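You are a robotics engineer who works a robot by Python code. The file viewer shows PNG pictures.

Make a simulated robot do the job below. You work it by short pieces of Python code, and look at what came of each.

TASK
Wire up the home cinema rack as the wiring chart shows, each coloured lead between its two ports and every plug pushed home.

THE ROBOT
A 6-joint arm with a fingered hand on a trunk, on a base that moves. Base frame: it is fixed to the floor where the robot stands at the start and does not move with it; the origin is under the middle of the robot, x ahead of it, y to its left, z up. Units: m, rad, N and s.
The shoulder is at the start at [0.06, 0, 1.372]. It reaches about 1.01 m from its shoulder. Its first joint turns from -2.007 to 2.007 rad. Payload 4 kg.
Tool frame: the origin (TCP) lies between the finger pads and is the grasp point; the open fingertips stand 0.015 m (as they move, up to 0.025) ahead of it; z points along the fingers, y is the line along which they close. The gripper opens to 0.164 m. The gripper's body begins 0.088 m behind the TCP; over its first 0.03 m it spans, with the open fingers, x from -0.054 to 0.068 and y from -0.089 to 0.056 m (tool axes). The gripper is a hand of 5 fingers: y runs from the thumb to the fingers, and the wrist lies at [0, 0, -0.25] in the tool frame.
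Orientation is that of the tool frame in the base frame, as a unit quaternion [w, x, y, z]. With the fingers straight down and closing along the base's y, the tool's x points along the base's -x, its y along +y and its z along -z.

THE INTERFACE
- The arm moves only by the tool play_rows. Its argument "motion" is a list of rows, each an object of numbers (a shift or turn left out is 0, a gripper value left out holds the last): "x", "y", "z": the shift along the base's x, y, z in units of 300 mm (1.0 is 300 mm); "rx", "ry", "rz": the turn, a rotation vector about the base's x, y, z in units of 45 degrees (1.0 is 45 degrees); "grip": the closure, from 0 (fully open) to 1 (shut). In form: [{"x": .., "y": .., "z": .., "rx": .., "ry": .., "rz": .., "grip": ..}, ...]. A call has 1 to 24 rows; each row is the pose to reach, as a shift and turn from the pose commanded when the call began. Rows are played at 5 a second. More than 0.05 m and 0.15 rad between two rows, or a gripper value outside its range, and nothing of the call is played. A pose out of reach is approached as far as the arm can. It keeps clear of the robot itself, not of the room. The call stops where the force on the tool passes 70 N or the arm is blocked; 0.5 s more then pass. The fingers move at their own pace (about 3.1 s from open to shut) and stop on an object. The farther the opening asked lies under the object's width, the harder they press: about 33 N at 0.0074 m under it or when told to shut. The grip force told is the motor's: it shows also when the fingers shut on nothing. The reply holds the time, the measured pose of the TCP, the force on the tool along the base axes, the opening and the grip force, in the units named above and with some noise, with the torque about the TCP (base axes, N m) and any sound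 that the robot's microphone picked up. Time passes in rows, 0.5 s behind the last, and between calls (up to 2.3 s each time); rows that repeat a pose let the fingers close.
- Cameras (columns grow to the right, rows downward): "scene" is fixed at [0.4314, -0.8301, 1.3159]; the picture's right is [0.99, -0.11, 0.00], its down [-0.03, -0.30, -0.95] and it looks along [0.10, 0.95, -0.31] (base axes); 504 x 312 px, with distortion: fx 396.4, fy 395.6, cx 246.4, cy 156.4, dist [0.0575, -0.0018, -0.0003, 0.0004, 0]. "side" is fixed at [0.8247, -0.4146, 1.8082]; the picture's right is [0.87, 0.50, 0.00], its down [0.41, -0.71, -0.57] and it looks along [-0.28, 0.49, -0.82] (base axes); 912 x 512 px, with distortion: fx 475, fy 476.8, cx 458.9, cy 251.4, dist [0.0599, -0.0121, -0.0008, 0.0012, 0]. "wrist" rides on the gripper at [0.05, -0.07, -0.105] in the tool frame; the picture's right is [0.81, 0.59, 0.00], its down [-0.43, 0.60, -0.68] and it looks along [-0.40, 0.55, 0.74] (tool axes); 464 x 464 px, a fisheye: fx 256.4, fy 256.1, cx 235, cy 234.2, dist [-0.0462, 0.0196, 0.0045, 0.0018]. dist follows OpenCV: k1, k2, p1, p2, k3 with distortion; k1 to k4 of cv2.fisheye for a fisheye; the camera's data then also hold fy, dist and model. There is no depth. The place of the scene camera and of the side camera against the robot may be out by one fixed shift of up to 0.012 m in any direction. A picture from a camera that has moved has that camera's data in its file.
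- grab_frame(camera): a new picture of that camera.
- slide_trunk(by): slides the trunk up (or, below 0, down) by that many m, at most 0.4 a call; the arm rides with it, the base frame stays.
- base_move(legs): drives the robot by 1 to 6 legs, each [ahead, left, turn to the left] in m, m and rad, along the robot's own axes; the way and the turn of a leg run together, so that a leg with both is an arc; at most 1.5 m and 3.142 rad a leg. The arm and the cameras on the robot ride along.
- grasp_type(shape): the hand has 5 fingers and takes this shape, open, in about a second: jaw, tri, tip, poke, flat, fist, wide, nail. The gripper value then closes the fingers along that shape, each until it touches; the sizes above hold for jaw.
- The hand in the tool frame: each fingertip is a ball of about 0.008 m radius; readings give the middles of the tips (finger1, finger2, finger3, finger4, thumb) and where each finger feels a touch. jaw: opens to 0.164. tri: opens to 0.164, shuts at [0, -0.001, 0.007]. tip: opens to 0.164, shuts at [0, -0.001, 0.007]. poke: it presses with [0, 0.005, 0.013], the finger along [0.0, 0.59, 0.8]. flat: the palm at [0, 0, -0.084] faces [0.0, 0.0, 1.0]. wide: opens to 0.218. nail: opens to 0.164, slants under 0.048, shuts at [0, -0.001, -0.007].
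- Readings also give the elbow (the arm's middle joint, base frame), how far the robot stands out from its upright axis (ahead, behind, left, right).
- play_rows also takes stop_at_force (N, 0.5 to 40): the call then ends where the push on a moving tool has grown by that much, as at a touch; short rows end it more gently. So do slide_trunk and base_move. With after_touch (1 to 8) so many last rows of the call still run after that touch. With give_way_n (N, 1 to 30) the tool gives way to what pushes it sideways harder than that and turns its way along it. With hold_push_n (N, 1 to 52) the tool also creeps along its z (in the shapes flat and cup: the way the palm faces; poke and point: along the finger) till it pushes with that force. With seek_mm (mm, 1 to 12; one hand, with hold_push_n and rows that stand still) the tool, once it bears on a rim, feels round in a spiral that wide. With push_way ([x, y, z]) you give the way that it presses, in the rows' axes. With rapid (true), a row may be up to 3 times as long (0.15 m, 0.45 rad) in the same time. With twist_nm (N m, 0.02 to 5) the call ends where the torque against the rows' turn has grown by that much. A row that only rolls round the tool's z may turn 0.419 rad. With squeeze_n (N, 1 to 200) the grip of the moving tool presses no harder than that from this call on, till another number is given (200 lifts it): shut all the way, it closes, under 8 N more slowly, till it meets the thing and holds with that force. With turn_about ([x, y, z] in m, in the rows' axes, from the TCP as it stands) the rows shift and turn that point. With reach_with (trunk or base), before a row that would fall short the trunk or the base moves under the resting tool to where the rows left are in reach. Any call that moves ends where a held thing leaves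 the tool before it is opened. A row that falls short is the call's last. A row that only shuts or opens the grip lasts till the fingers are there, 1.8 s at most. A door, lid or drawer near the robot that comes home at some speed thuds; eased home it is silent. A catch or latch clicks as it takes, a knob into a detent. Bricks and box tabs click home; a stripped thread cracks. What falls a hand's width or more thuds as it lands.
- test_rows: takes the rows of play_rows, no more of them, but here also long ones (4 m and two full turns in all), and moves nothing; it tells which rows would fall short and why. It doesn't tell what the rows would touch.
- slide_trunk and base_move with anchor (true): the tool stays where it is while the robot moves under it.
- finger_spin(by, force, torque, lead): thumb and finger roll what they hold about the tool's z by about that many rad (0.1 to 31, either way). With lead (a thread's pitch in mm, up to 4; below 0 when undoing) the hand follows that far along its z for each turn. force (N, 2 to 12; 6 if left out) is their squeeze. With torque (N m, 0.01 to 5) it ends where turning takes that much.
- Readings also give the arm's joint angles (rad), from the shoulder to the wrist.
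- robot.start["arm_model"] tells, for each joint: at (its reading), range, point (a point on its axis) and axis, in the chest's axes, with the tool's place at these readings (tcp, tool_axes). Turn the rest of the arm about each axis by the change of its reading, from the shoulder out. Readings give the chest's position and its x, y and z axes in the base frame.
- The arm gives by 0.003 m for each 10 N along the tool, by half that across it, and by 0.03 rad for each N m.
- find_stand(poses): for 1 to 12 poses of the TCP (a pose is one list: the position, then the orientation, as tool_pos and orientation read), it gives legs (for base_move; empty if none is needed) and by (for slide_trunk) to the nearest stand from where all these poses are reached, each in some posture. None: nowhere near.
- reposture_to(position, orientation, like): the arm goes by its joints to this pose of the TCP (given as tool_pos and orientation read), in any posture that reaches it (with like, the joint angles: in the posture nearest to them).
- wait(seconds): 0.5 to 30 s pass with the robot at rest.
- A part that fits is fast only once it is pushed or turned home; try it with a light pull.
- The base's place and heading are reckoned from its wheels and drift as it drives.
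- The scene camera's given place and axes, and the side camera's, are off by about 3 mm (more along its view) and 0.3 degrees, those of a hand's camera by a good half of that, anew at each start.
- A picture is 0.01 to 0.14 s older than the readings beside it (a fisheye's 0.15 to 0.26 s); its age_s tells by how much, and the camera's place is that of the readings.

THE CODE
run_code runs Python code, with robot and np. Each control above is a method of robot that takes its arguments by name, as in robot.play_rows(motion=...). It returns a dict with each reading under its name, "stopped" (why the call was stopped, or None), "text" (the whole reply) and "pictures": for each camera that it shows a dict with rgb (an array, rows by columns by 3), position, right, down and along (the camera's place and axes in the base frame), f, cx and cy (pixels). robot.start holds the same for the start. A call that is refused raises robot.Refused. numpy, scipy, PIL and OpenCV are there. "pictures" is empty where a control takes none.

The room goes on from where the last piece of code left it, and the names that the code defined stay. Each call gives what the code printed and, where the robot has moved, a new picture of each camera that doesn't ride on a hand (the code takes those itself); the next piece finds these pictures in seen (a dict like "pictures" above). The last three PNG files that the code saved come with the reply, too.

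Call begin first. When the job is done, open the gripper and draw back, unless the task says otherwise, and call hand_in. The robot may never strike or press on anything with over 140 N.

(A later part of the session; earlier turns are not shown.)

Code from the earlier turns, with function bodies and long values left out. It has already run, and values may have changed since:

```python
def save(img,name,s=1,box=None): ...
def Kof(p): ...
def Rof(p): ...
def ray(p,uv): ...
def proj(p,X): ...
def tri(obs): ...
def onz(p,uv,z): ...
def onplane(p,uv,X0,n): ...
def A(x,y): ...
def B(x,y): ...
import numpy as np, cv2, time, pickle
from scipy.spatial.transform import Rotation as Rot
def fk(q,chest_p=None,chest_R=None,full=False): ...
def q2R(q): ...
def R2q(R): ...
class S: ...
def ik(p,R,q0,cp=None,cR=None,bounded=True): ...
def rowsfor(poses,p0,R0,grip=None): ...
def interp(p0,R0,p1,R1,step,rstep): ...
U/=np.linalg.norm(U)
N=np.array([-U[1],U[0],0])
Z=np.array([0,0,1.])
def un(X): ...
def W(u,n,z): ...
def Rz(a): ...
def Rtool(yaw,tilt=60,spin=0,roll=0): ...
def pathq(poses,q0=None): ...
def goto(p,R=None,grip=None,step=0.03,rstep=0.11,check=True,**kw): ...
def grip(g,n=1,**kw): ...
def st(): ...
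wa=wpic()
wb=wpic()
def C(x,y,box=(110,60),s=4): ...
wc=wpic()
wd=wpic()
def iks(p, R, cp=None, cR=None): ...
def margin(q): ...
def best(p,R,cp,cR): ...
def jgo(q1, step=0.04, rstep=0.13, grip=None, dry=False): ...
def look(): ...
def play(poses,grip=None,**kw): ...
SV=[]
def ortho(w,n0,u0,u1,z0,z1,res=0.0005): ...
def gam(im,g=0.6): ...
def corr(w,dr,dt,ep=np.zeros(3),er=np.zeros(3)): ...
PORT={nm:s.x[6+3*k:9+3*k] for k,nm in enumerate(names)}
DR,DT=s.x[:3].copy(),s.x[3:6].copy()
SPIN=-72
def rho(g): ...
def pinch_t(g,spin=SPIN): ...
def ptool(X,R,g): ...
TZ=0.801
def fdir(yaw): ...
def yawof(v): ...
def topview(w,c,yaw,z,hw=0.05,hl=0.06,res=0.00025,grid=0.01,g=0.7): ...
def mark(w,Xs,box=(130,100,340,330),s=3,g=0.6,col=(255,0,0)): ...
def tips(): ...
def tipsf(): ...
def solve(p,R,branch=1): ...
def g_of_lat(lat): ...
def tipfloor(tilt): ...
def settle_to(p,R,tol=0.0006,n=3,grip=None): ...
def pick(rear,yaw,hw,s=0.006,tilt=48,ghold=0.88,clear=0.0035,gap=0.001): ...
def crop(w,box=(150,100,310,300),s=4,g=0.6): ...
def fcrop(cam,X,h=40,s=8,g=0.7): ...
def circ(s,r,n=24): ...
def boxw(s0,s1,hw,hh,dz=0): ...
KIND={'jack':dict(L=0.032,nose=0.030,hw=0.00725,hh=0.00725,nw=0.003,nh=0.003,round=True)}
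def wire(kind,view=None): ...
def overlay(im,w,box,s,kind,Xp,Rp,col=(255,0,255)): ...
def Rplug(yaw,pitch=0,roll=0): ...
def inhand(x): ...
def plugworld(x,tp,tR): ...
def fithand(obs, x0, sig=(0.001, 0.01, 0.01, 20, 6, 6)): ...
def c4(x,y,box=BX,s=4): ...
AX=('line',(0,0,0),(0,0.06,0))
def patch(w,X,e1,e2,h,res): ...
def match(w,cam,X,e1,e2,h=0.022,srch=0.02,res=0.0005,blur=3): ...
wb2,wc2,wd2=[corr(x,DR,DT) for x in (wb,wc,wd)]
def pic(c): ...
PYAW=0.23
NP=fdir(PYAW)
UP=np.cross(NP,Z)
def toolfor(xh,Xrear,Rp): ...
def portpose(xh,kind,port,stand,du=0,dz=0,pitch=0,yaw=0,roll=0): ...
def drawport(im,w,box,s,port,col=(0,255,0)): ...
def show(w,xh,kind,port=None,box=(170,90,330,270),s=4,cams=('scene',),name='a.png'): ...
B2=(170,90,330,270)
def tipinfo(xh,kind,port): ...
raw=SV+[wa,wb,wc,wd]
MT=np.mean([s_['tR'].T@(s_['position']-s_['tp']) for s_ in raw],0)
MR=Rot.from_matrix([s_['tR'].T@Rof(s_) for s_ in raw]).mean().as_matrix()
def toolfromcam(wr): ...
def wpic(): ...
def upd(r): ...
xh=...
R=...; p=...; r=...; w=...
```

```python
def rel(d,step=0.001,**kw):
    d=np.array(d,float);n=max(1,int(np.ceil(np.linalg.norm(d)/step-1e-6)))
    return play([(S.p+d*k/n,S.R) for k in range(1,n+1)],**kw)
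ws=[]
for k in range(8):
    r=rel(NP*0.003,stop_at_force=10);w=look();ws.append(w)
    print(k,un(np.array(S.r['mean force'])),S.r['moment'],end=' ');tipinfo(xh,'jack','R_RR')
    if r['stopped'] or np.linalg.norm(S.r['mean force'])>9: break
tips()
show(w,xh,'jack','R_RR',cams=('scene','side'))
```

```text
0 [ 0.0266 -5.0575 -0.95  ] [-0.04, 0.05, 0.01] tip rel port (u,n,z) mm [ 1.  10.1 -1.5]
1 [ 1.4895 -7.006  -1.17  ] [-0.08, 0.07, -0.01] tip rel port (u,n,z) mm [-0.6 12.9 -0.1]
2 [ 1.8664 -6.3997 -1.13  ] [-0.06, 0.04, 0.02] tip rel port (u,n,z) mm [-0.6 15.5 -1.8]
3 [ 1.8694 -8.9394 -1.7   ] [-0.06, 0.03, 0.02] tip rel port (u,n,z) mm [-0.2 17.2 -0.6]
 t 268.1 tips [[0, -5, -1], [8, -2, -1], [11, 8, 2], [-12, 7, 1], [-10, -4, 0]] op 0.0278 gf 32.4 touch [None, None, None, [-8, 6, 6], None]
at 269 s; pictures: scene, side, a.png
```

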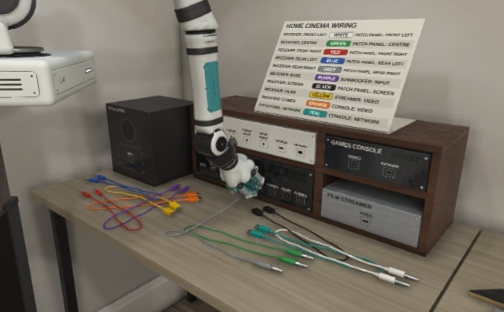

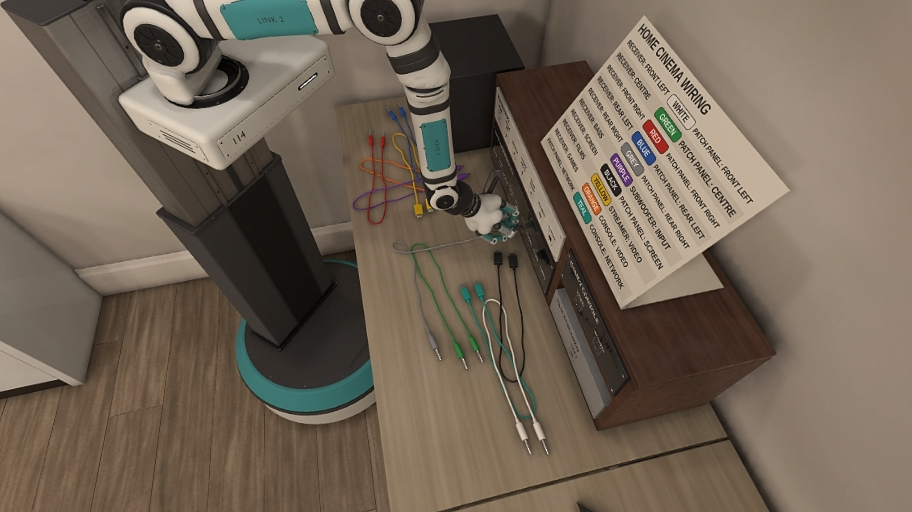

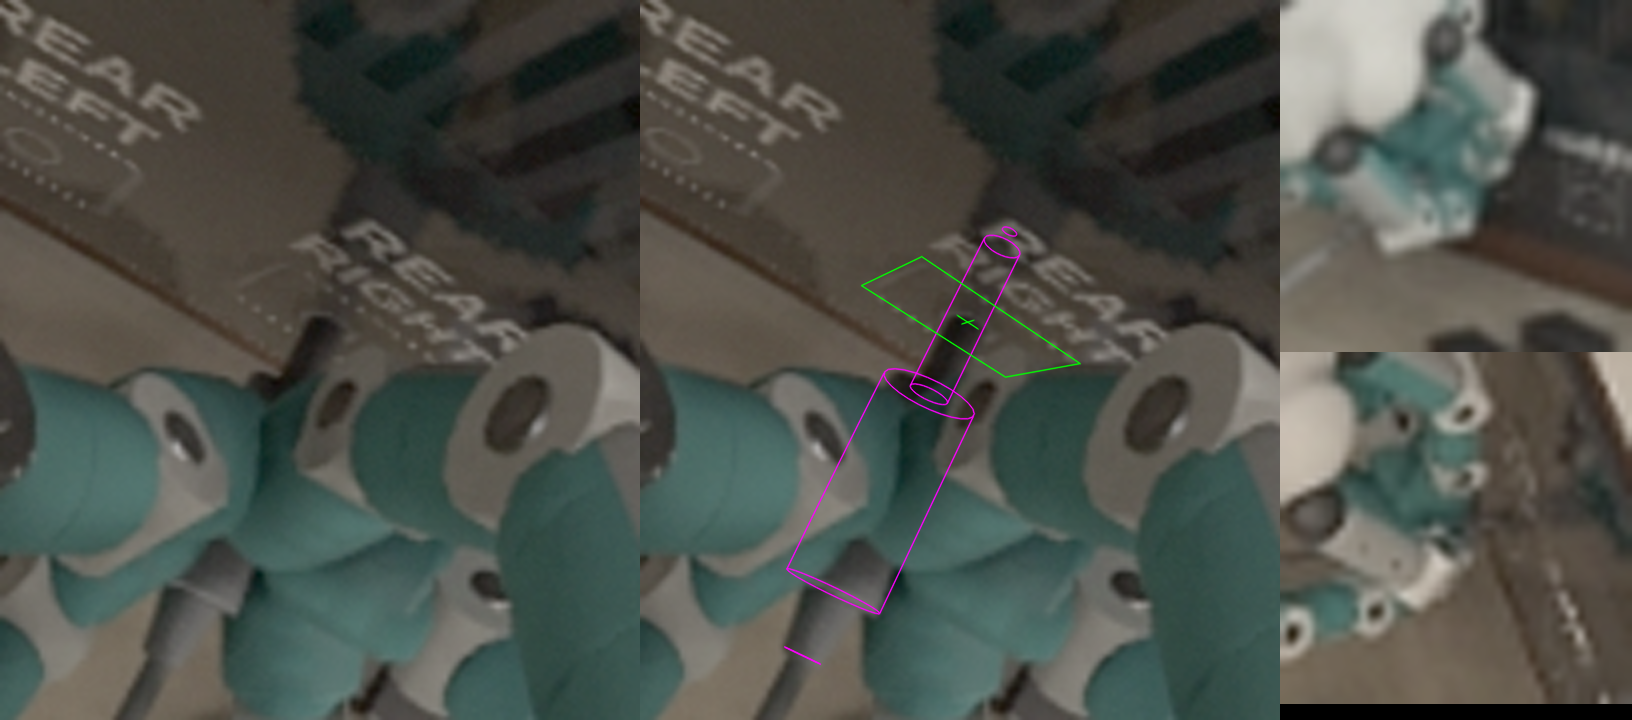

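```python
for k in range(8):
    r=rel(NP*0.003,stop_at_force=12);t=r['text'];w=look()
    print(k,un(np.array(S.r['mean force'])),S.r['moment'],end=' ');tipinfo(xh,'jack','R_RR')
    for l in t.split('\n'):
        if l.split(':')[0] not in S.r or l.startswith('touch'): print('   ',l)
    if r['stopped'] or np.linalg.norm(S.r['mean force'])>18: break
tips()
show(w,xh,'jack','R_RR',cams=('scene','side'))
```

```text
0 [  2.6245 -13.3229  -1.63  ] [-0.1, 0.05, -0.03] tip rel port (u,n,z) mm [-0.5 19.4 -2.9]
    touch: [-, -, -, [-0.0084, -0.0062, 0.006], -]
    joints allow a turn about the tool's z of: [1.047, -4.887]
1 [  3.6037 -14.9684   0.79  ] [-0.12, 0.05, 0.05] tip rel port (u,n,z) mm [-0.6 21.4 -1.8]
    touch: [-, -, -, [-0.0078, -0.0059, 0.0058], -]
    joints allow a turn about the tool's z of: [1.047, -4.887]
2 [  3.0989 -11.7797  -0.37  ] [-0.07, 0.07, 0.01] tip rel port (u,n,z) mm [ 0.4 26.  -1.8]
    touch: [-, -, -, [-0.0079, -0.0062, 0.0058], -]
    joints allow a turn about the tool's z of: [1.047, -4.887]
3 [  2.1183 -12.5325  -1.93  ] [-0.07, 0.07, 0.03] tip rel port (u,n,z) mm [ 0.1 26.5 -1.8]
    touch: [-, -, -, [-0.0081, -0.0061, 0.0063], -]
    joints allow a turn about the tool's z of: [1.047, -4.887]
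SOUND heard snap
4 [  1.2811 -10.458   -2.25  ] [-0.09, 0.06, 0.03] tip rel port (u,n,z) mm [-0.5 30.  -1.7]
    touch: [-, -, -, [-0.0078, -0.0055, 0.0061], -]
    joints allow a turn about the tool's z of: [1.047, -4.887]
    heard: snap
5 [  2.3214 -16.4666  -1.19  ] [-0.11, 0.11, 0.01] tip rel port (u,n,z) mm [-0.3 30.9 -2.1]
    touch: [-, -, -, [-0.0078, -0.0059, 0.0065], -]
    joints allow a turn about the tool's z of: [1.047, -4.887]
6 [  3.3381 -19.9574  -0.73  ] [-0.1, 0.01, 0.01] tip rel port (u,n,z) mm [-0.3 31.3 -2.2]
    touch: [[0.03, -0.0099, -0.0055], -, -, [-0.0079, -0.0066, 0.0062], -]
    joints allow a turn about the tool's z of: [1.047, -4.887]
 t 283.7 tips [[0, -5, -3], [8, -2, -1], [11, 8, 2], [-12, 7, 1], [-10, -4, 0]] op 0.0278 gf 32.7 touch [[0, -31, -5], None, None, [-8, 6, 6], None]
at 284 s; pictures: scene, side, a.png
```

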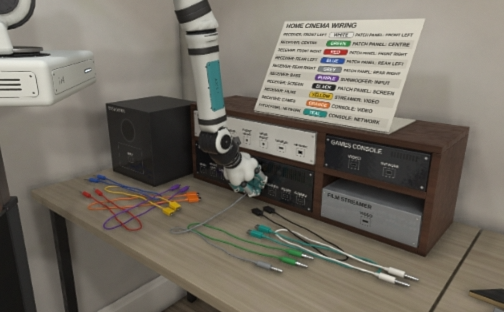

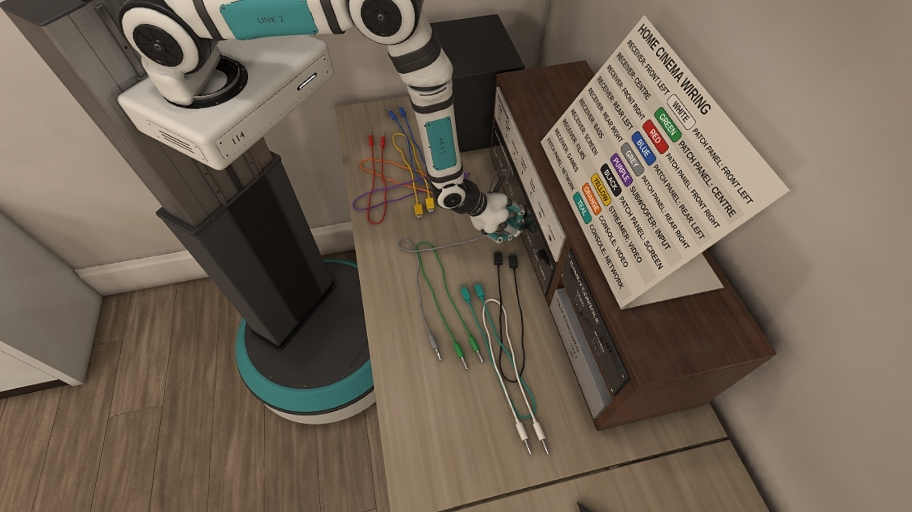

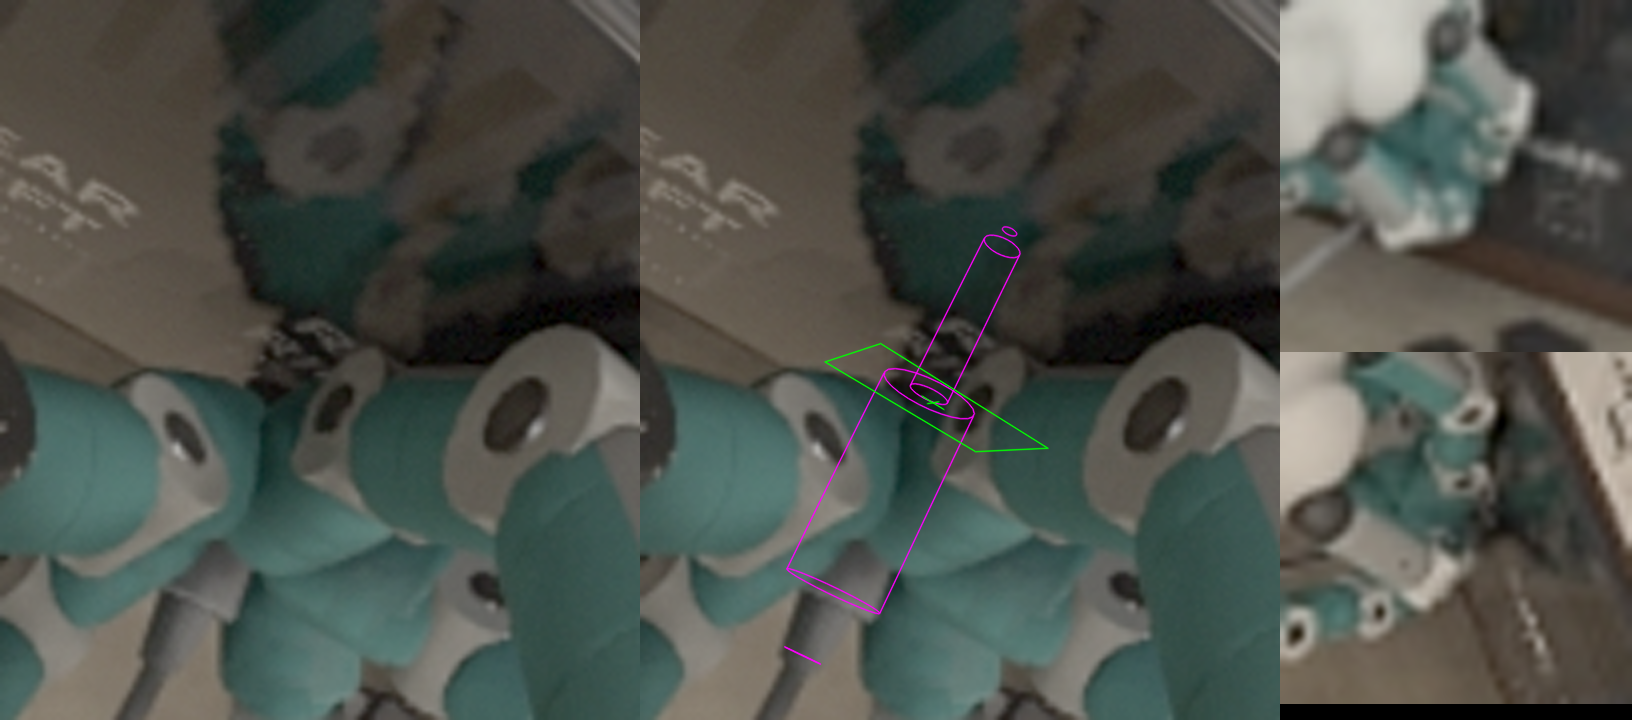

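```python
def Fm(): return un(np.array(S.r.get('mean force',S.r['force'])))
def rows_rel(lst,**kw):
    rows=[]
    for d,g in lst:
        x=dict(x=float(d[0]/.3),y=float(d[1]/.3),z=float(d[2]/.3))
        if g is not None: x['grip']=float(g)
        rows.append(x)
    return upd(robot.play_rows(motion=rows,**kw))
rows_rel([(-NP*0.005,None)]*3);print(Fm());tips()
for g,b in [(0.86,0.002),(0.84,0.005),(0.81,0.006),(0.76,0.005)]:
    rows_rel([(-NP*b,g)]*3);print(g,Fm());tips()
rows_rel([(-NP*0.01+Z*0.005,None),(-NP*0.015+Z*0.02,None),(-NP*0.02+Z*0.03,0.6)]+[(-NP*0.02+Z*0.03,0.45)]*4);w=look();print(Fm())
Rp=Rplug(PYAW);Xp=PORT['R_RR']-NP*0.032
B3=(130,130,290,310)
a=crop(w,B3);save(np.hstack([a,drawport(overlay(a,w,B3,4,'jack',Xp,Rp),w,B3,4,'R_RR')]),'a.png')
```

```text
[  3.1516 -14.3248  -1.89  ]
 t 286.9 tips [[0, -5, -3], [8, -2, -1], [11, 8, 2], [-12, 7, 1], [-10, -4, 0]] op 0.0278 gf 33.1 touch [[-1, -31, -5], None, None, [-8, 6, 6], None]
0.86 [  1.0904 -11.8012  -1.34  ]
 t 288.1 tips [[-2, -5, -2], [8, -2, -1], [11, 9, 2], [-12, 7, 1], [-12, -3, 0]] op 0.0272 gf 19.5 touch [[-1, -32, -6], None, [8, 6, 3], [-8, 6, 5], None]
0.84 [ -0.7575 -11.5346  -3.66  ]
 t 289.2 tips [[0, -16, 6], [20, -7, 6], [12, 17, 7], [-12, 17, 7], [-20, -7, 7]] op 0.0245 gf 0.0 touch [[0, -40, -3], None, None, None, None]
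0.81 [ -0.6625 -13.187   -4.02  ]
 t 290.3 tips [[1, -26, 8], [22, -7, 7], [14, 19, 7], [-13, 18, 7], [-23, -7, 7]] op 0.0307 gf 0.1 touch [[0, -48, -3], None, None, None, None]
0.76 [  0.5751 -10.7281  -3.41  ]
 t 291.4 tips [[0, -31, 7], [26, -8, 7], [16, 22, 8], [-16, 22, 7], [-27, -10, 7]] op 0.0381 gf 0.0 touch [[0, -52, -1], None, None, None, None]
[ 0.2635 -0.0553 -0.38  ]
at 294 s; pictures: scene, side, a.png
```

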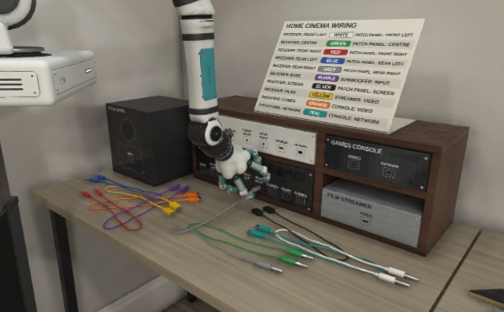

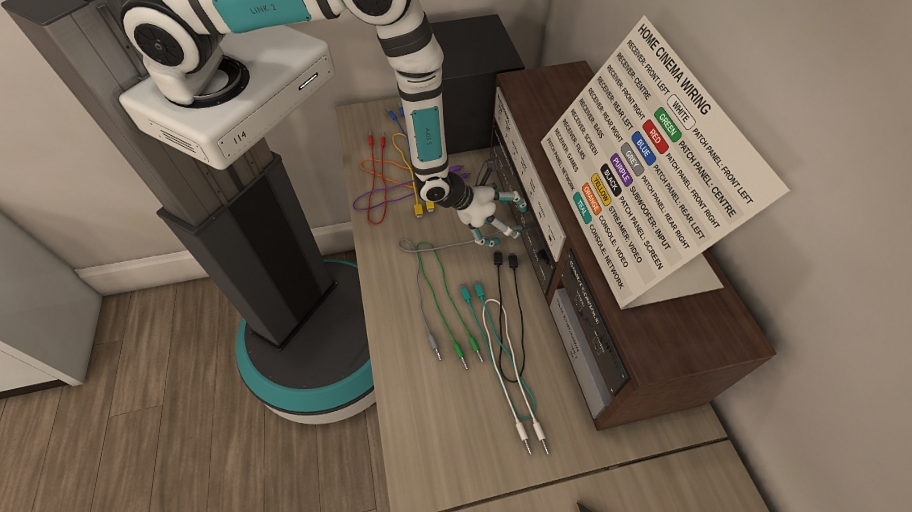

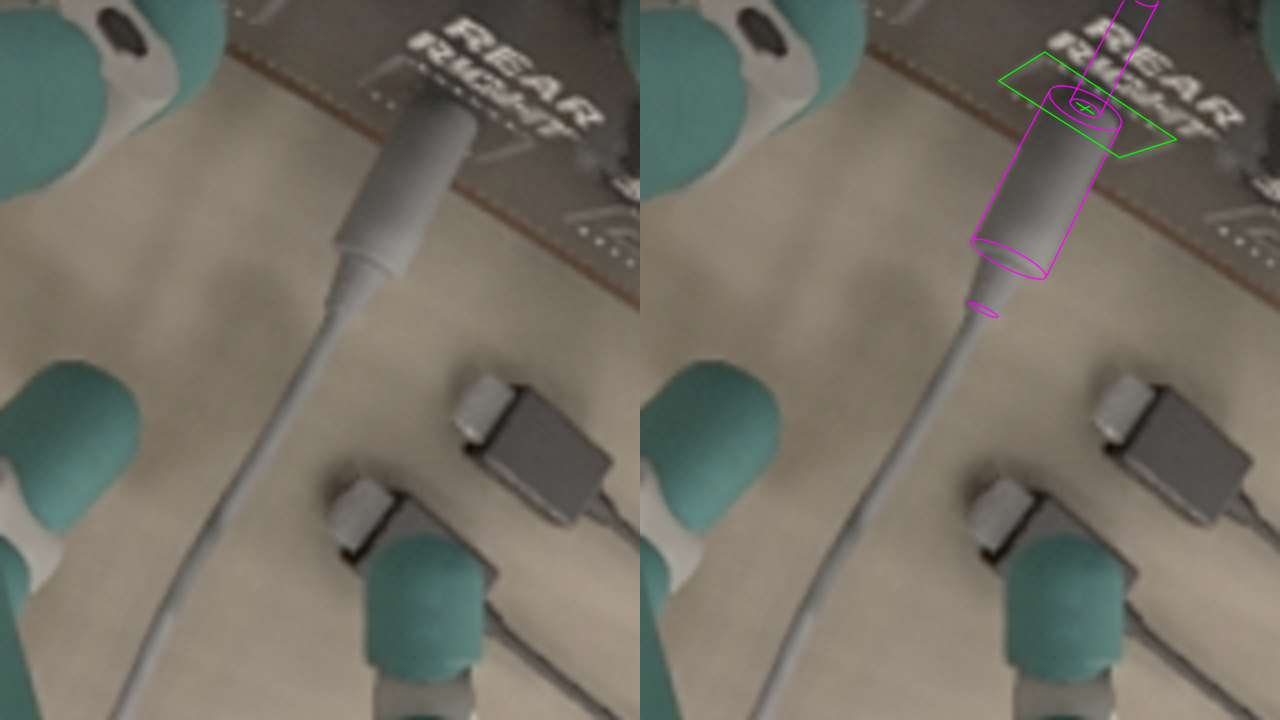

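```python
for a,b in [((463,88),(182,235)),((441,197),(165,346)),((500,294),(236,431)),((472,405),(214,528)),((318,262),(82,396)),((301,355),(73,490))]:
    X,e=tri([(wc2,C(*a)),(wd2,C(*b))]);print(un(X),e)
for uv in [(268,62),(463,88),(441,197),(252,165)]: print(un(onz(wc2,C(*uv),0.8135)))
for uv in [(222,62),(208,135),(255,142)]: print(un(onz(wc2,C(*uv),0.8095)))
rows_rel([(-NP*0.01+Z*0.01,0.2),(-NP*0.02+Z*0.02,0.0)]+[(-NP*0.02+Z*0.02,0.0)]*3)
goto(S.p+U*0.04);w=look()
save(np.hstack([topview(w,W(0.24,0.57,0),0,0.8135,hw=0.07,hl=0.07),topview(wb2,W(0.24,0.57,0),0,0.8135,hw=0.07,hl=0.07)]),'a.png')
for tilt in [50,55]:
  for h in [1.372,1.45,1.3]:
    R=Rtool(68,tilt,SPIN);print(tilt,h,*iks(W(0.23,0.58,0.83),R,np.array([0,0,h]),np.eye(3)))
```

```text
[0.0215 0.393  0.8023] [0.15, 0.13]
[0.0214 0.4111 0.8109] [0.35, 0.32]
[0.0083 0.4283 0.8074] [1.07, 1.0]
[0.0101 0.4468 0.814 ] [0.14, 0.14]
[0.0414 0.4289 0.8002] [0.25, 0.21]
[0.0409 0.4443 0.8098] [0.87, 0.78]
[0.0518 0.3909 0.8135]
[0.0213 0.3915 0.8135]
[0.0215 0.4103 0.8135]
[0.0524 0.4086 0.8135]
[0.0601 0.392  0.8095]
[0.0611 0.4049 0.8095]
[0.0531 0.4055 0.8095]
50 1.372 [-0.0858  1.6191  0.      0.9795  0.9586  1.1161 -0.6707] [-0.0858  1.6191  0.      0.9795 -2.183  -1.1161  2.4709]
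50 1.45 [-0.0858  1.9399  0.      0.5447  0.9174  1.1835 -0.5701] [-0.0858  1.9399  0.      0.5447 -2.2242 -1.1835  2.5715]
50 1.3 [-0.0858  1.4074  0.      1.2031  0.9634  1.1093 -0.6816] [-0.0858  1.4074  0.      1.2031 -2.1782 -1.1093  2.46  ]
55 1.372 [-0.0644  1.6874  0.      0.8849  0.9862  1.213  -0.6747] [-0.0644  1.6874  0.      0.8849 -2.1554 -1.213   2.4669]
55 1.45
55 1.3 [-0.0644  1.4631  0.      1.1372  0.9952  1.1977 -0.6998] [-0.0644  1.4631  0.      1.1372 -2.1464 -1.1977  2.4418]
at 297 s; pictures: scene, side, a.png
```

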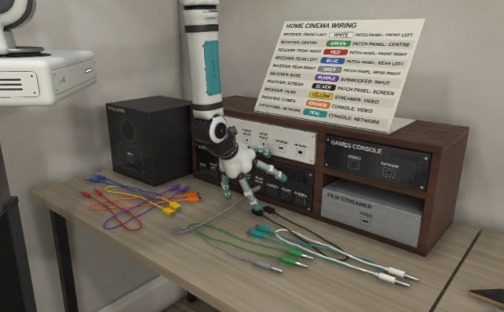

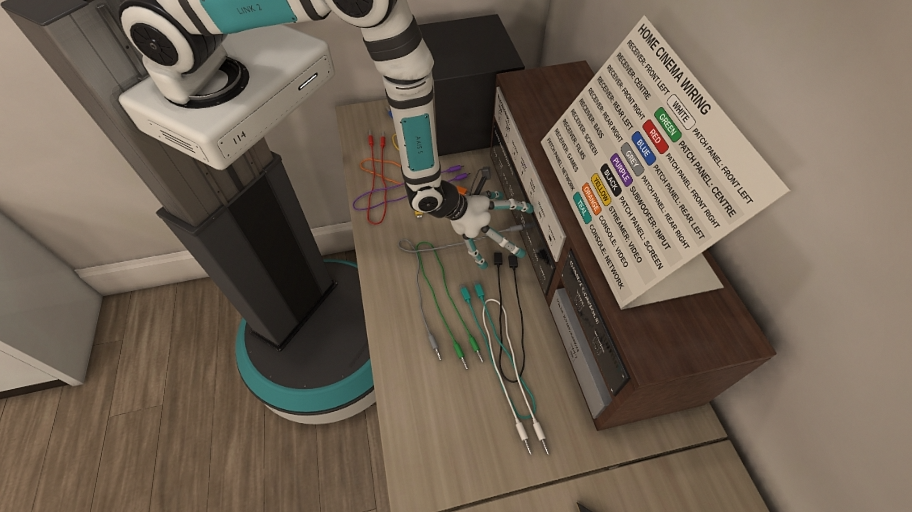

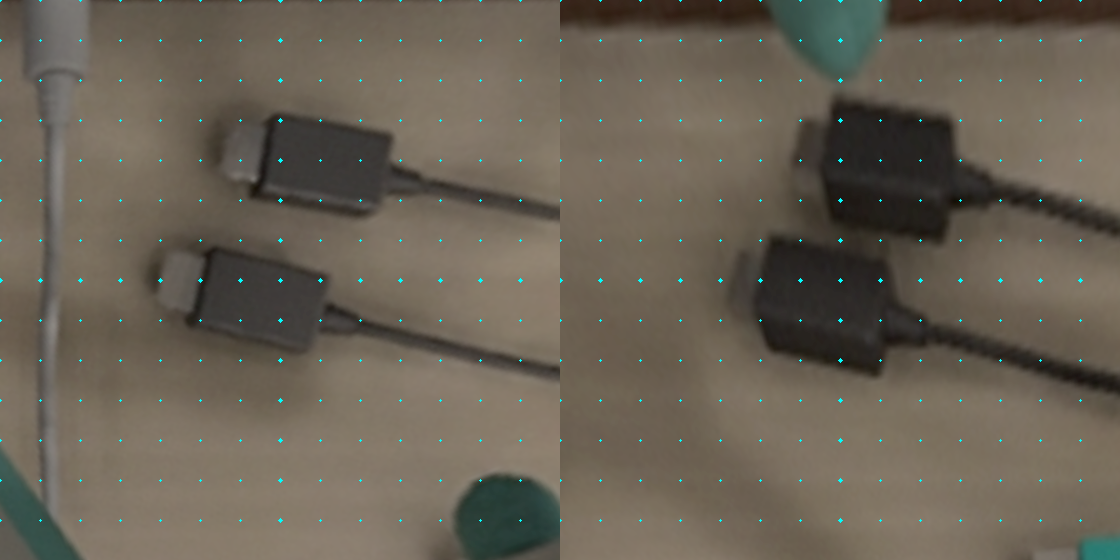

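```python
KIND['hdmi']=dict(L=0.030,nose=0.009,hw=0.0095,hh=0.006,nw=0.0068,nh=0.0023,round=False)
def drag(c,yaw,h,c2,dyaw,g=0.9,tilt=45,force=3,lift=0.04):
    R=Rtool(yaw,tilt,SPIN);G=np.array([c[0],c[1],TZ+h+0.008])
    goto(ptool(G+Z*0.035,R,g),R,grip=g);grip(g,2)
    goto(ptool(G+Z*0.005,R,g),R,step=0.008)
    r=goto(ptool(G-Z*0.006,R,g),R,step=0.001,stop_at_force=1.5,check=False)
    rows_rel([(-Z*0.001,None)]*3)
    if Fm()[2]<force-1: rows_rel([(-Z*0.001,None)]*3)
    print('pressed',un(S.p+S.R@pinch_t(g)),Fm())
    G=S.p+S.R@pinch_t(g);d=np.array(c2)-np.array(c);d[2]=0
    n=int(max(np.linalg.norm(d)/0.005,abs(dyaw)/3,2));R0=S.R.copy()
    play([(ptool(G+d*k/n,Rz(np.radians(dyaw*k/n))@R0,g),Rz(np.radians(dyaw*k/n))@R0) for k in range(1,n+1)]);print('dragged',Fm())
    rel(Z*lift,step=0.008)
R=Rtool(-13,45,SPIN);goto(ptool(W(0.24,0.53,0.88),R,0.9),R,grip=0.9);grip(0.9,3)
drag(W(0.235,0.565,0),-13,0.012,W(0.24,0.50,0),-35)
goto(ptool(W(0.25,0.51,0.88),R,0.9),R,grip=0.3);grip(0.3,2);w=look()
save(topview(w,W(0.25,0.54,0),0,0.813,hw=0.1,hl=0.1,res=0.0003),'a.png')
```

```text
STOPPED: stopped in row 7: the force on the tool changed by as much as was asked; the commanded pose now lies on the row's line, as far along as the tool got
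pressed [0.2368 0.565  0.8195] [ 0.1818 -0.3762  3.81  ]
dragged [ 0.0819 -0.3511  0.    ]
at 313 s; pictures: scene, side, a.png
```

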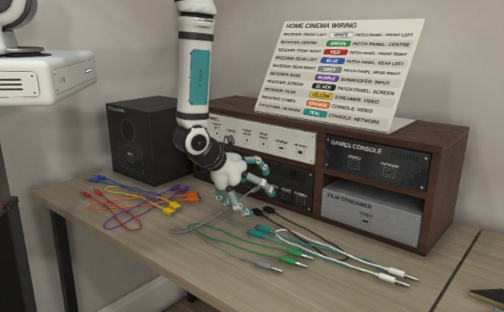

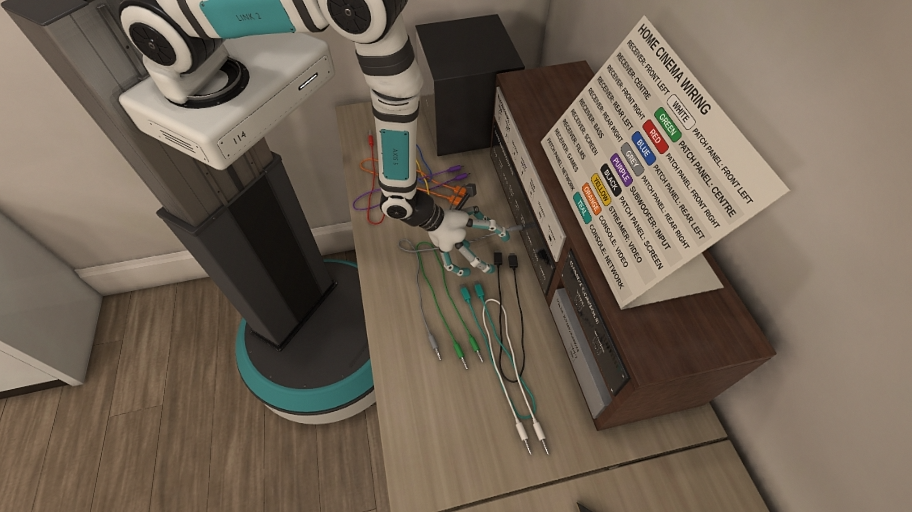

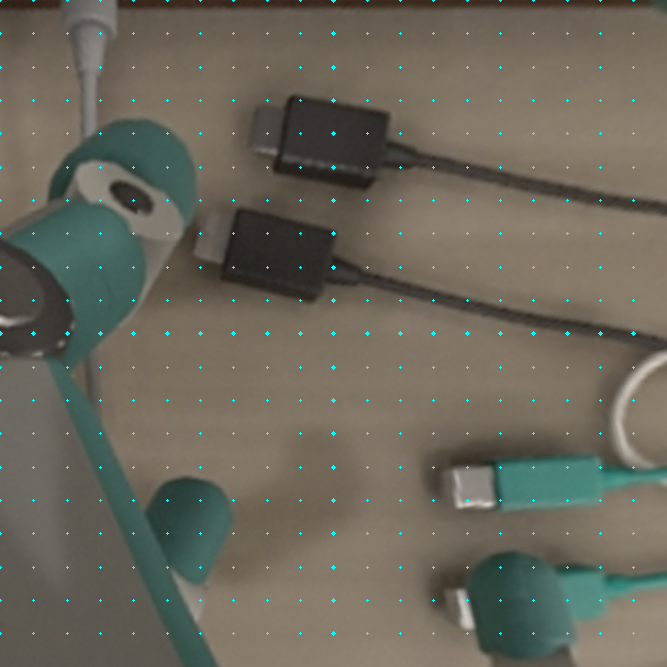

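```python
goto(W(0.27,0.48,0.93),Rtool(-10,36,-25))
r=upd(robot.grasp_type(shape='poke'));print(r['fingertips'],r['opening']);st()
save(np.hstack([fcrop('scene',S.p+Z*0.04,45,6),fcrop('side',S.p+Z*0.04,45,6),cv2.resize(wpic()['rgb'],(540,540))]),'a.png')
```

```text
[[0.0259, -0.0083, -0.0313], [0.0148, 0.0214, -0.0302], [-0.0147, 0.0205, -0.031], [-0.0237, -0.0075, -0.0303], [-0.0011, 0.0005, 0.0072]] 0.0001
t 317.0 unz [0.2736 0.4825 0.9312] F [ 0.2962 -0.415  -0.1   ] open 0.0001 gf 0.0 q [-0.14   0.976  0.     2.159 -0.447 -0.628  2.712]
at 317 s; pictures: scene, side, a.png
```

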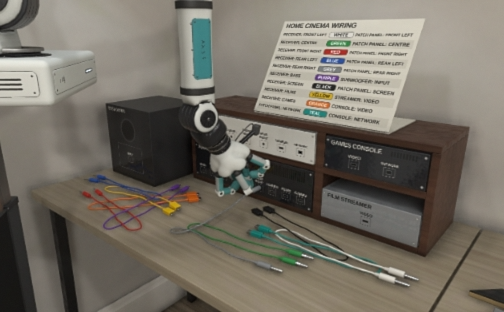

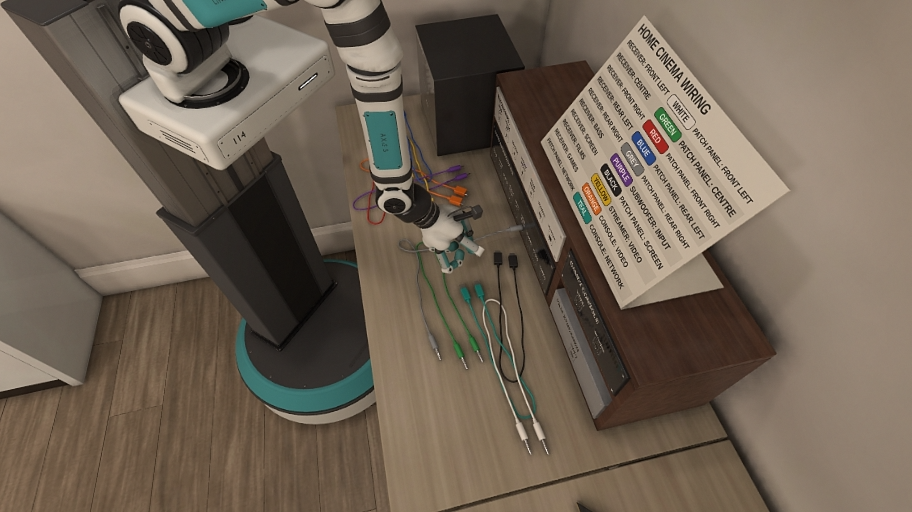

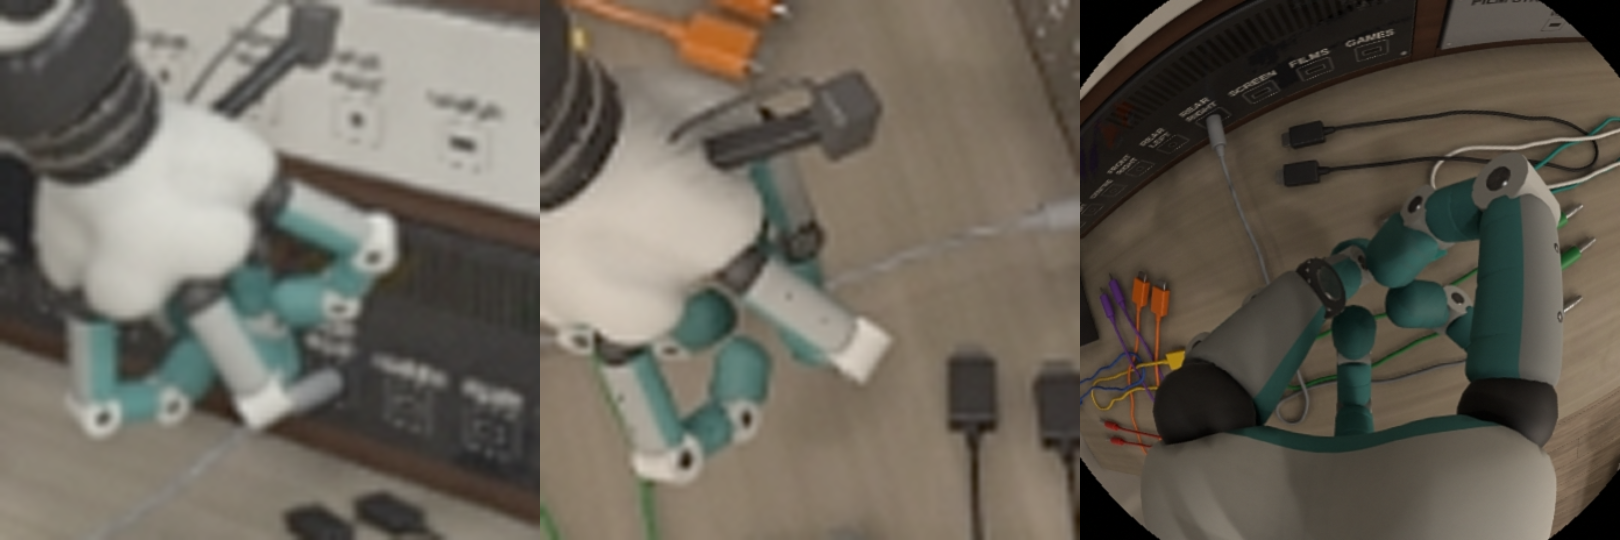

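```python
PK=np.array([-0.0005,0.0005,0.007])
def hook(path,R,lift=0.04,step=0.006):
    G=np.array([path[0][0],path[0][1],TZ+0.008])
    goto(G+Z*0.04-R@PK,R);goto(G+Z*0.018-R@PK,R,step=0.008)
    r=goto(G-Z*0.003-R@PK,R,step=0.0015,stop_at_force=1.5,check=False)
    a=S.p+S.R@PK;print('down at',un(a),S.r.get('touch'))
    if a[2]>G[2]+0.004:
        print('landed high');rel(Z*lift,step=0.008);return
    p0=S.p+Z*0.0008;poses=[];last=p0
    for q in path[1:]:
        t=p0+np.array([q[0]-path[0][0],q[1]-path[0][1],0]);poses+=interp(last,S.R,t,S.R,step,1);last=t
    play(poses);print('end',Fm());rel(Z*lift,step=0.008)
R=Rtool(-5,24,-25)
hook([W(0.261,0.574,0),W(0.257,0.563,0),W(0.243,0.505,0)],R)
goto(W(0.28,0.47,0.92),Rtool(-10,36,-25));w=look()
save(topview(w,W(0.25,0.54,0),0,0.8115,hw=0.1,hl=0.1,res=0.0003),'a.png')
```

```text
Traceback (most recent call last):
  File "code38", line 15, in <module>
    hook([W(0.261,0.574,0),W(0.257,0.563,0),W(0.243,0.505,0)],R)
    ~~~~^^^^^^^^^^^^^^^^^^^^^^^^^^^^^^^^^^^^^^^^^^^^^^^^^^^^^^^^
  File "code38", line 5, in hook
    goto(G+Z*0.04-R@PK,R);goto(G+Z*0.018-R@PK,R,step=0.008)
    ~~~~^^^^^^^^^^^^^^^^^
RuntimeError: path not reachable 0.006 [-0.2988  1.1876  0.      1.7275 -0.6482 -0.2257  3.002 ]
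at 317 s; pictures: none, as the robot has not moved
```

```python
for yw,sp in [(-5,-40),(-15,-36),(-20,-36),(-25,-25)]:
    R=Rtool(yw,26,sp);print(yw,sp,iks(W(0.26,0.57,0.82),R)[1],iks(W(0.24,0.5,0.82),R)[1])
R=Rtool(-15,26,-36)
hook([W(0.261,0.574,0),W(0.257,0.563,0),W(0.243,0.505,0)],R)
goto(W(0.28,0.47,0.92),Rtool(-10,36,-25));w=look()
save(topview(w,W(0.25,0.54,0),0,0.8115,hw=0.1,hl=0.1,res=0.0003),'a.png')
```

```text
-5 -40 [-0.2859  1.2857  0.      1.6608 -0.6255 -0.2828  2.705 ] [-0.2512  1.2452  0.      1.8738 -0.4352 -0.4344  2.4656]
-15 -36 [-0.3256  1.2816  0.      1.6775 -0.2708 -0.2766  2.6249] [-0.2977  1.2434  0.      1.8895 -0.1985 -0.4464  2.5182]
-20 -36 [-0.3463  1.2808  0.      1.681  -0.0959 -0.2756  2.5534] [-0.3221  1.243   0.      1.893  -0.0845 -0.4494  2.5155]
-25 -25 [-0.3671  1.2807  0.      1.6811  0.0785 -0.2755  2.6747] [-0.3468  1.2429  0.      1.8937  0.0285 -0.4499  2.7063]
STOPPED: stopped in row 15: the force on the tool changed by as much as was asked; the commanded pose now lies on the row's line, as far along as the tool got
down at [0.2608 0.5729 0.8089] [None, None, None, None, [-0.0051, -0.0007, 0.0142]]
end [-0.2962  0.415   0.5   ]
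at 329 s; pictures: scene, side, a.png
```

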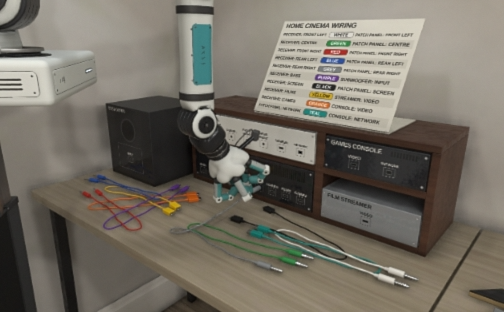

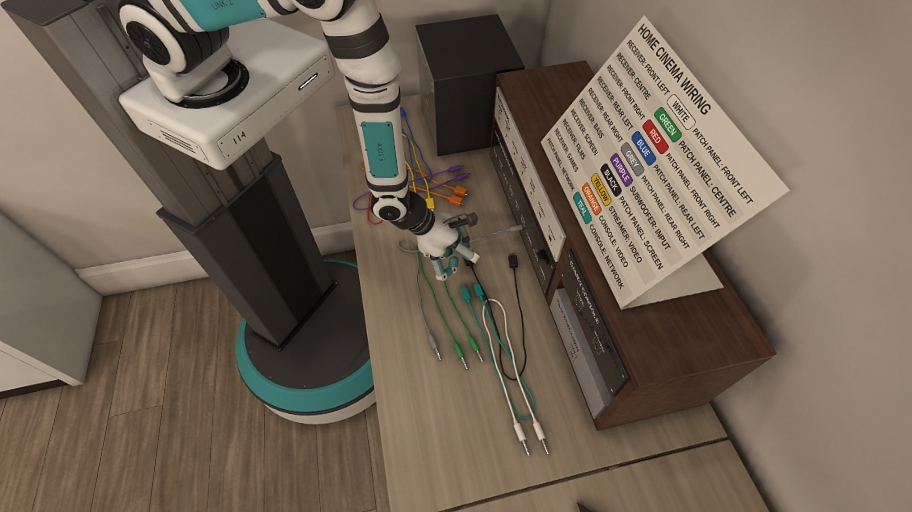

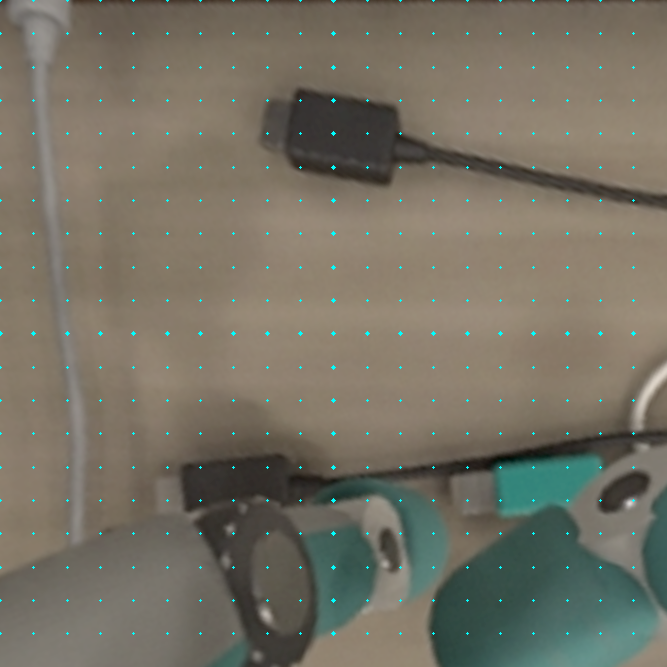

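```python
lib5=r'''
FANG=np.radians([108,36,-36,-108,180])  # from +y toward +x
def handspheres(shape='jaw',g=0.8):
    sp=[]
    for i,a in enumerate(FANG):
        e=np.array([np.sin(a),np.cos(a),0])
        if shape=='poke':
            pts=[(0.047,-0.097),(0.071,-0.044),(0.043,-0.02),(0.026,-0.031)] if i<4 else [(0.047,-0.097),(0.03,-0.04),(0.012,-0.01),(0.0,0.007)]
        elif shape=='curl':
            pts=[(0.047,-0.097),(0.053,-0.04),(0.029,-0.009),(0.008,-0.001)] if i not in (2,3) else [(0.047,-0.097),(0.055,-0.04),(0.033,-0.008),(0.014,0.002)]
        else:
            r=0.008+0.082*(1-g)
            pts=[(0.047,-0.097),(np.interp(g,[0,.8,1],[.085,.059,.036]),np.interp(g,[0,.8,1],[-.05,-.04,-.04])),(r+np.interp(g,[0,.5,.8,1],[0,.014,.0164,.0104]),np.interp(g,[0,.8,1],[-.014,-.007,-.01])),(r,0.0065)]
        P_=[e*r+Z*z for r,z in pts];rad=[0.012,0.011,0.008,0.008]
        for k in range(3):
            for t in np.linspace(0,1,4)[:-1]: sp.append((*(P_[k]*(1-t)+P_[k+1]*t),rad[k]*(1-t)+rad[k+1]*t))
        sp.append((*P_[3],0.008));sp.append((*(e*0.035+Z*-0.11),0.021))
    cam=np.array([0.051,-0.0696,-0.1042]);al=MR[:,2]
    sp+=[(*(cam-al*0.008),0.016),(*(cam-al*0.02),0.016),(0.03,-0.041,-0.125,0.012)]
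    sp+=[(0,0,-0.14,0.04),(0,0,-0.18,0.04),(0,0,-0.25,0.055)]
    return np.array(sp)
def clear(p,R,shape='jaw',g=0.8):
    sp=handspheres(shape,g);X=sp[:,:3]@R.T+p;u,n,z=X@U,X@N,X[:,2];r=sp[:,3]
    def box(u0,u1,n0,z1): 
        d=np.stack([np.maximum(u0-u,u-u1),n0-n,z-z1],1)
        return (np.linalg.norm(np.maximum(d,0),axis=1)+np.minimum(d.max(1),0)-r).min()
    return dict(rack=round(box(-0.13,0.685,0.64,1.065),4),sub=round(box(-0.395,-0.143,0.485,1.065),4),table=round((z-r).min()-TZ,4),wall=round((u-r).min()+0.46,3))
'''
open('lib5.py','w').write(lib5);exec(lib5)
G=W(0.279,0.608,TZ+0.008)
for yw in [-5,-15,-25]:
  for tl in [28,32]:
    for sp in [-15,-25]:
        R=Rtool(yw,tl,sp);print(yw,tl,sp,clear(G-R@PK,R,'poke'),iks(G-R@PK,R)[1][4:])
```

```text
-5 28 -15 {'rack': np.float64(-0.0043), 'sub': np.float64(0.339), 'table': np.float64(0.0003), 'wall': np.float64(0.656)} [-0.7778 -0.2565 -2.9882]
-5 28 -25 {'rack': np.float64(-0.0101), 'sub': np.float64(0.3383), 'table': np.float64(0.0003), 'wall': np.float64(0.655)} [-0.7774 -0.2565  3.1203]
-5 32 -15 {'rack': np.float64(0.0065), 'sub': np.float64(0.3387), 'table': np.float64(0.0003), 'wall': np.float64(0.656)} [-0.6393 -0.354  -3.1385]
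-5 32 -25 {'rack': np.float64(0.0009), 'sub': np.float64(0.3381), 'table': np.float64(0.0004), 'wall': np.float64(0.655)} [-0.6389 -0.354   2.97  ]
-15 28 -15 {'rack': np.float64(0.0026), 'sub': np.float64(0.3363), 'table': np.float64(0.0003), 'wall': np.float64(0.653)} [-0.3506 -0.2386  3.0685]
-15 28 -25 {'rack': np.float64(-0.0059), 'sub': np.float64(0.3351), 'table': np.float64(0.0003), 'wall': np.float64(0.652)} [-0.3502 -0.2385  2.8938]
-15 32 -15 {'rack': np.float64(0.0131), 'sub': np.float64(0.3323), 'table': np.float64(0.0003), 'wall': np.float64(0.649)} [-0.2814 -0.3471  2.9937]
-15 32 -25 {'rack': np.float64(0.0048), 'sub': np.float64(0.3322), 'table': np.float64(0.0004), 'wall': np.float64(0.649)} [-0.2811 -0.347   2.8191]
-25 28 -15 {'rack': np.float64(0.0094), 'sub': np.float64(0.3166), 'table': np.float64(0.0003), 'wall': np.float64(0.634)} [ 0.0876 -0.2347  2.8338]
-25 28 -25 {'rack': np.float64(-0.001), 'sub': np.float64(0.3165), 'table': np.float64(0.0003), 'wall': np.float64(0.633)} [ 0.0881 -0.2346  2.659 ]
-25 32 -15 {'rack': np.float64(0.0124), 'sub': np.float64(0.31), 'table': np.float64(0.0003), 'wall': np.float64(0.627)} [ 0.0702 -0.346   2.8527]
-25 32 -25 {'rack': np.float64(0.009), 'sub': np.float64(0.3099), 'table': np.float64(0.0004), 'wall': np.float64(0.627)} [ 0.0706 -0.3459  2.678 ]
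at 329 s; pictures: none, as the robot has not moved
```

```python
R=Rtool(-22,31,-18)
goto(W(0.279,0.56,0.87),R)
hook([W(0.279,0.608,0),W(0.277,0.598,0),W(0.272,0.566,0)],R)
goto(W(0.28,0.5,0.93),Rtool(0,45,-72))
upd(robot.grasp_type(shape='jaw'))
goto(W(0.27,0.51,0.93),Rtool(45,50,-72),grip=0.5)
R=Rtool(85,52,-72);p=W(0.235,0.54,0.89);print(clear(p,R,g=0.5),iks(p,R)[1])
goto(p,R,grip=0.5);w=look();st()
save(topview(w,W(0.25,0.555,0),90,0.8115,hw=0.08,hl=0.07),'a.png')
```

```text
STOPPED: stopped in row 16: the force on the tool changed by as much as was asked; the commanded pose now lies on the row's line, as far along as the tool got
down at [0.2789 0.6092 0.8084] [None, None, None, None, [-0.0046, -0.0017, 0.0154]]
end [0.1143 0.8526 0.2   ]
{'rack': np.float64(0.0257), 'sub': np.float64(0.3348), 'table': np.float64(0.0458), 'wall': np.float64(0.652)} [-0.0688  1.5101  0.      1.0233 -2.4026 -1.3154  2.3938]
t 347.0 unz [0.2358 0.5408 0.8887] F [-0.1045 -0.2722  0.07  ] open 0.0825 gf 0.0 q [-0.07   1.506  0.     1.035 -2.398 -1.309  2.389]
at 347 s; pictures: scene, side, a.png
```

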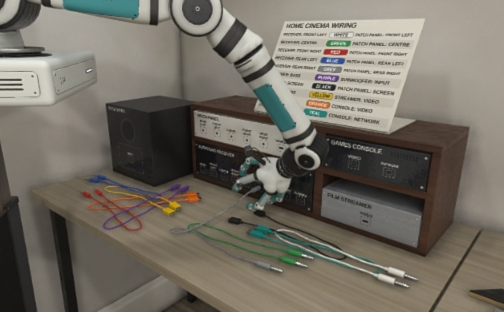

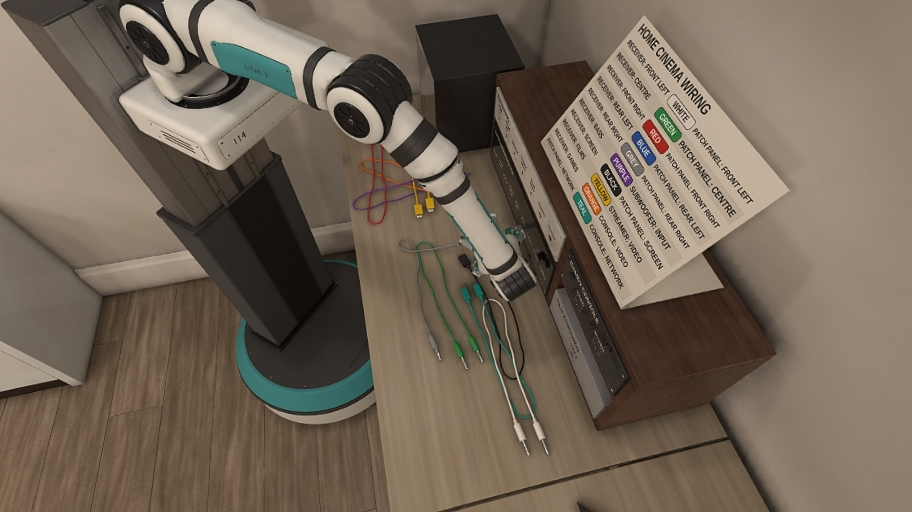

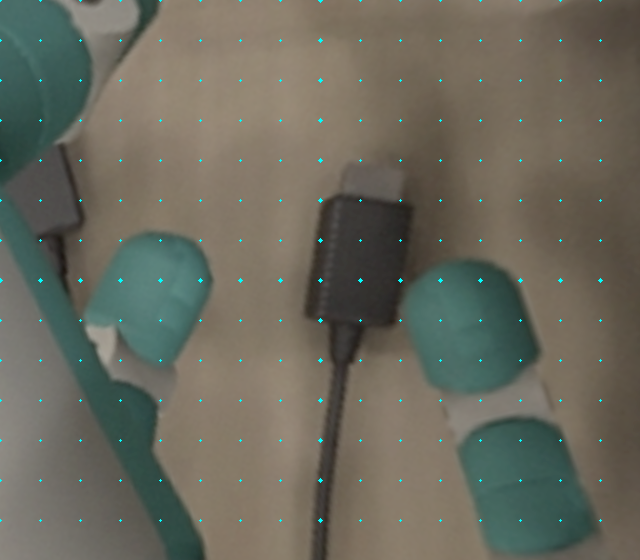

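```python
def tv2w(px,c,yaw,z,hw=0.05,hl=0.06,res=0.00025):
    f=fdir(yaw);rt=np.cross(f,Z);return np.array([c[0],c[1],z])+(px[0]*res-hw)*rt+(hl-px[1]*res)*f
kw=dict(c=W(0.25,0.555,0),yaw=90,z=0.8115,hw=0.08,hl=0.07)
rear=tv2w((357.5,321),**kw);fr=tv2w((373,199),**kw);yaw=yawof(fr-rear);print(un(rear),yaw)
R=Rtool(yaw,52,SPIN);p=ptool(rear+Z*-0.001,R,0.66);print(clear(p,R,g=0.66),iks(p,R)[1])
pick(rear,yaw,0.0095,s=0.0045,tilt=52,ghold=0.84,gap=0.0005)
w0=wpic()
rel(Z*0.02-N*0.01,step=0.005);w=look();tips()
save(np.hstack([crop(w0,B2),crop(w,B2),fcrop('scene',S.p,30,12)]),'a.png')
```

```text
[0.2603 0.5644 0.8115] 82.75940987035504
{'rack': np.float64(0.0057), 'sub': np.float64(0.3556), 'table': np.float64(0.0008), 'wall': np.float64(0.673)} [-0.0749  1.7535  0.      0.6607 -2.3895 -1.3839  2.4973]
STOPPED: stopped in row 10: the force on the tool changed by as much as was asked; the commanded pose now lies on the row's line, as far along as the tool got
touch err [-0.0004 -0.001  -0.0022]
 t 369.0 tips [[-3, -5, -6], [6, -3, -6], [17, 7, 0], [-15, 6, -2], [-12, -5, -2]] op 0.0397 gf 32.9 touch [None, None, [13, 7, 0], [-11, 6, 2], None]
 t 370.2 tips [[-3, -5, -6], [6, -3, -6], [17, 7, 0], [-15, 6, -2], [-12, -5, -2]] op 0.0397 gf 33.0 touch [None, None, [13, 7, 0], [-11, 6, 2], None]
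 t 372.5 tips [[-3, -5, -6], [6, -3, -6], [17, 7, 0], [-15, 6, -2], [-12, -5, -2]] op 0.0397 gf 33.2 touch [None, None, [13, 7, 0], [-12, 6, 1], None]
at 373 s; pictures: scene, side, a.png
```

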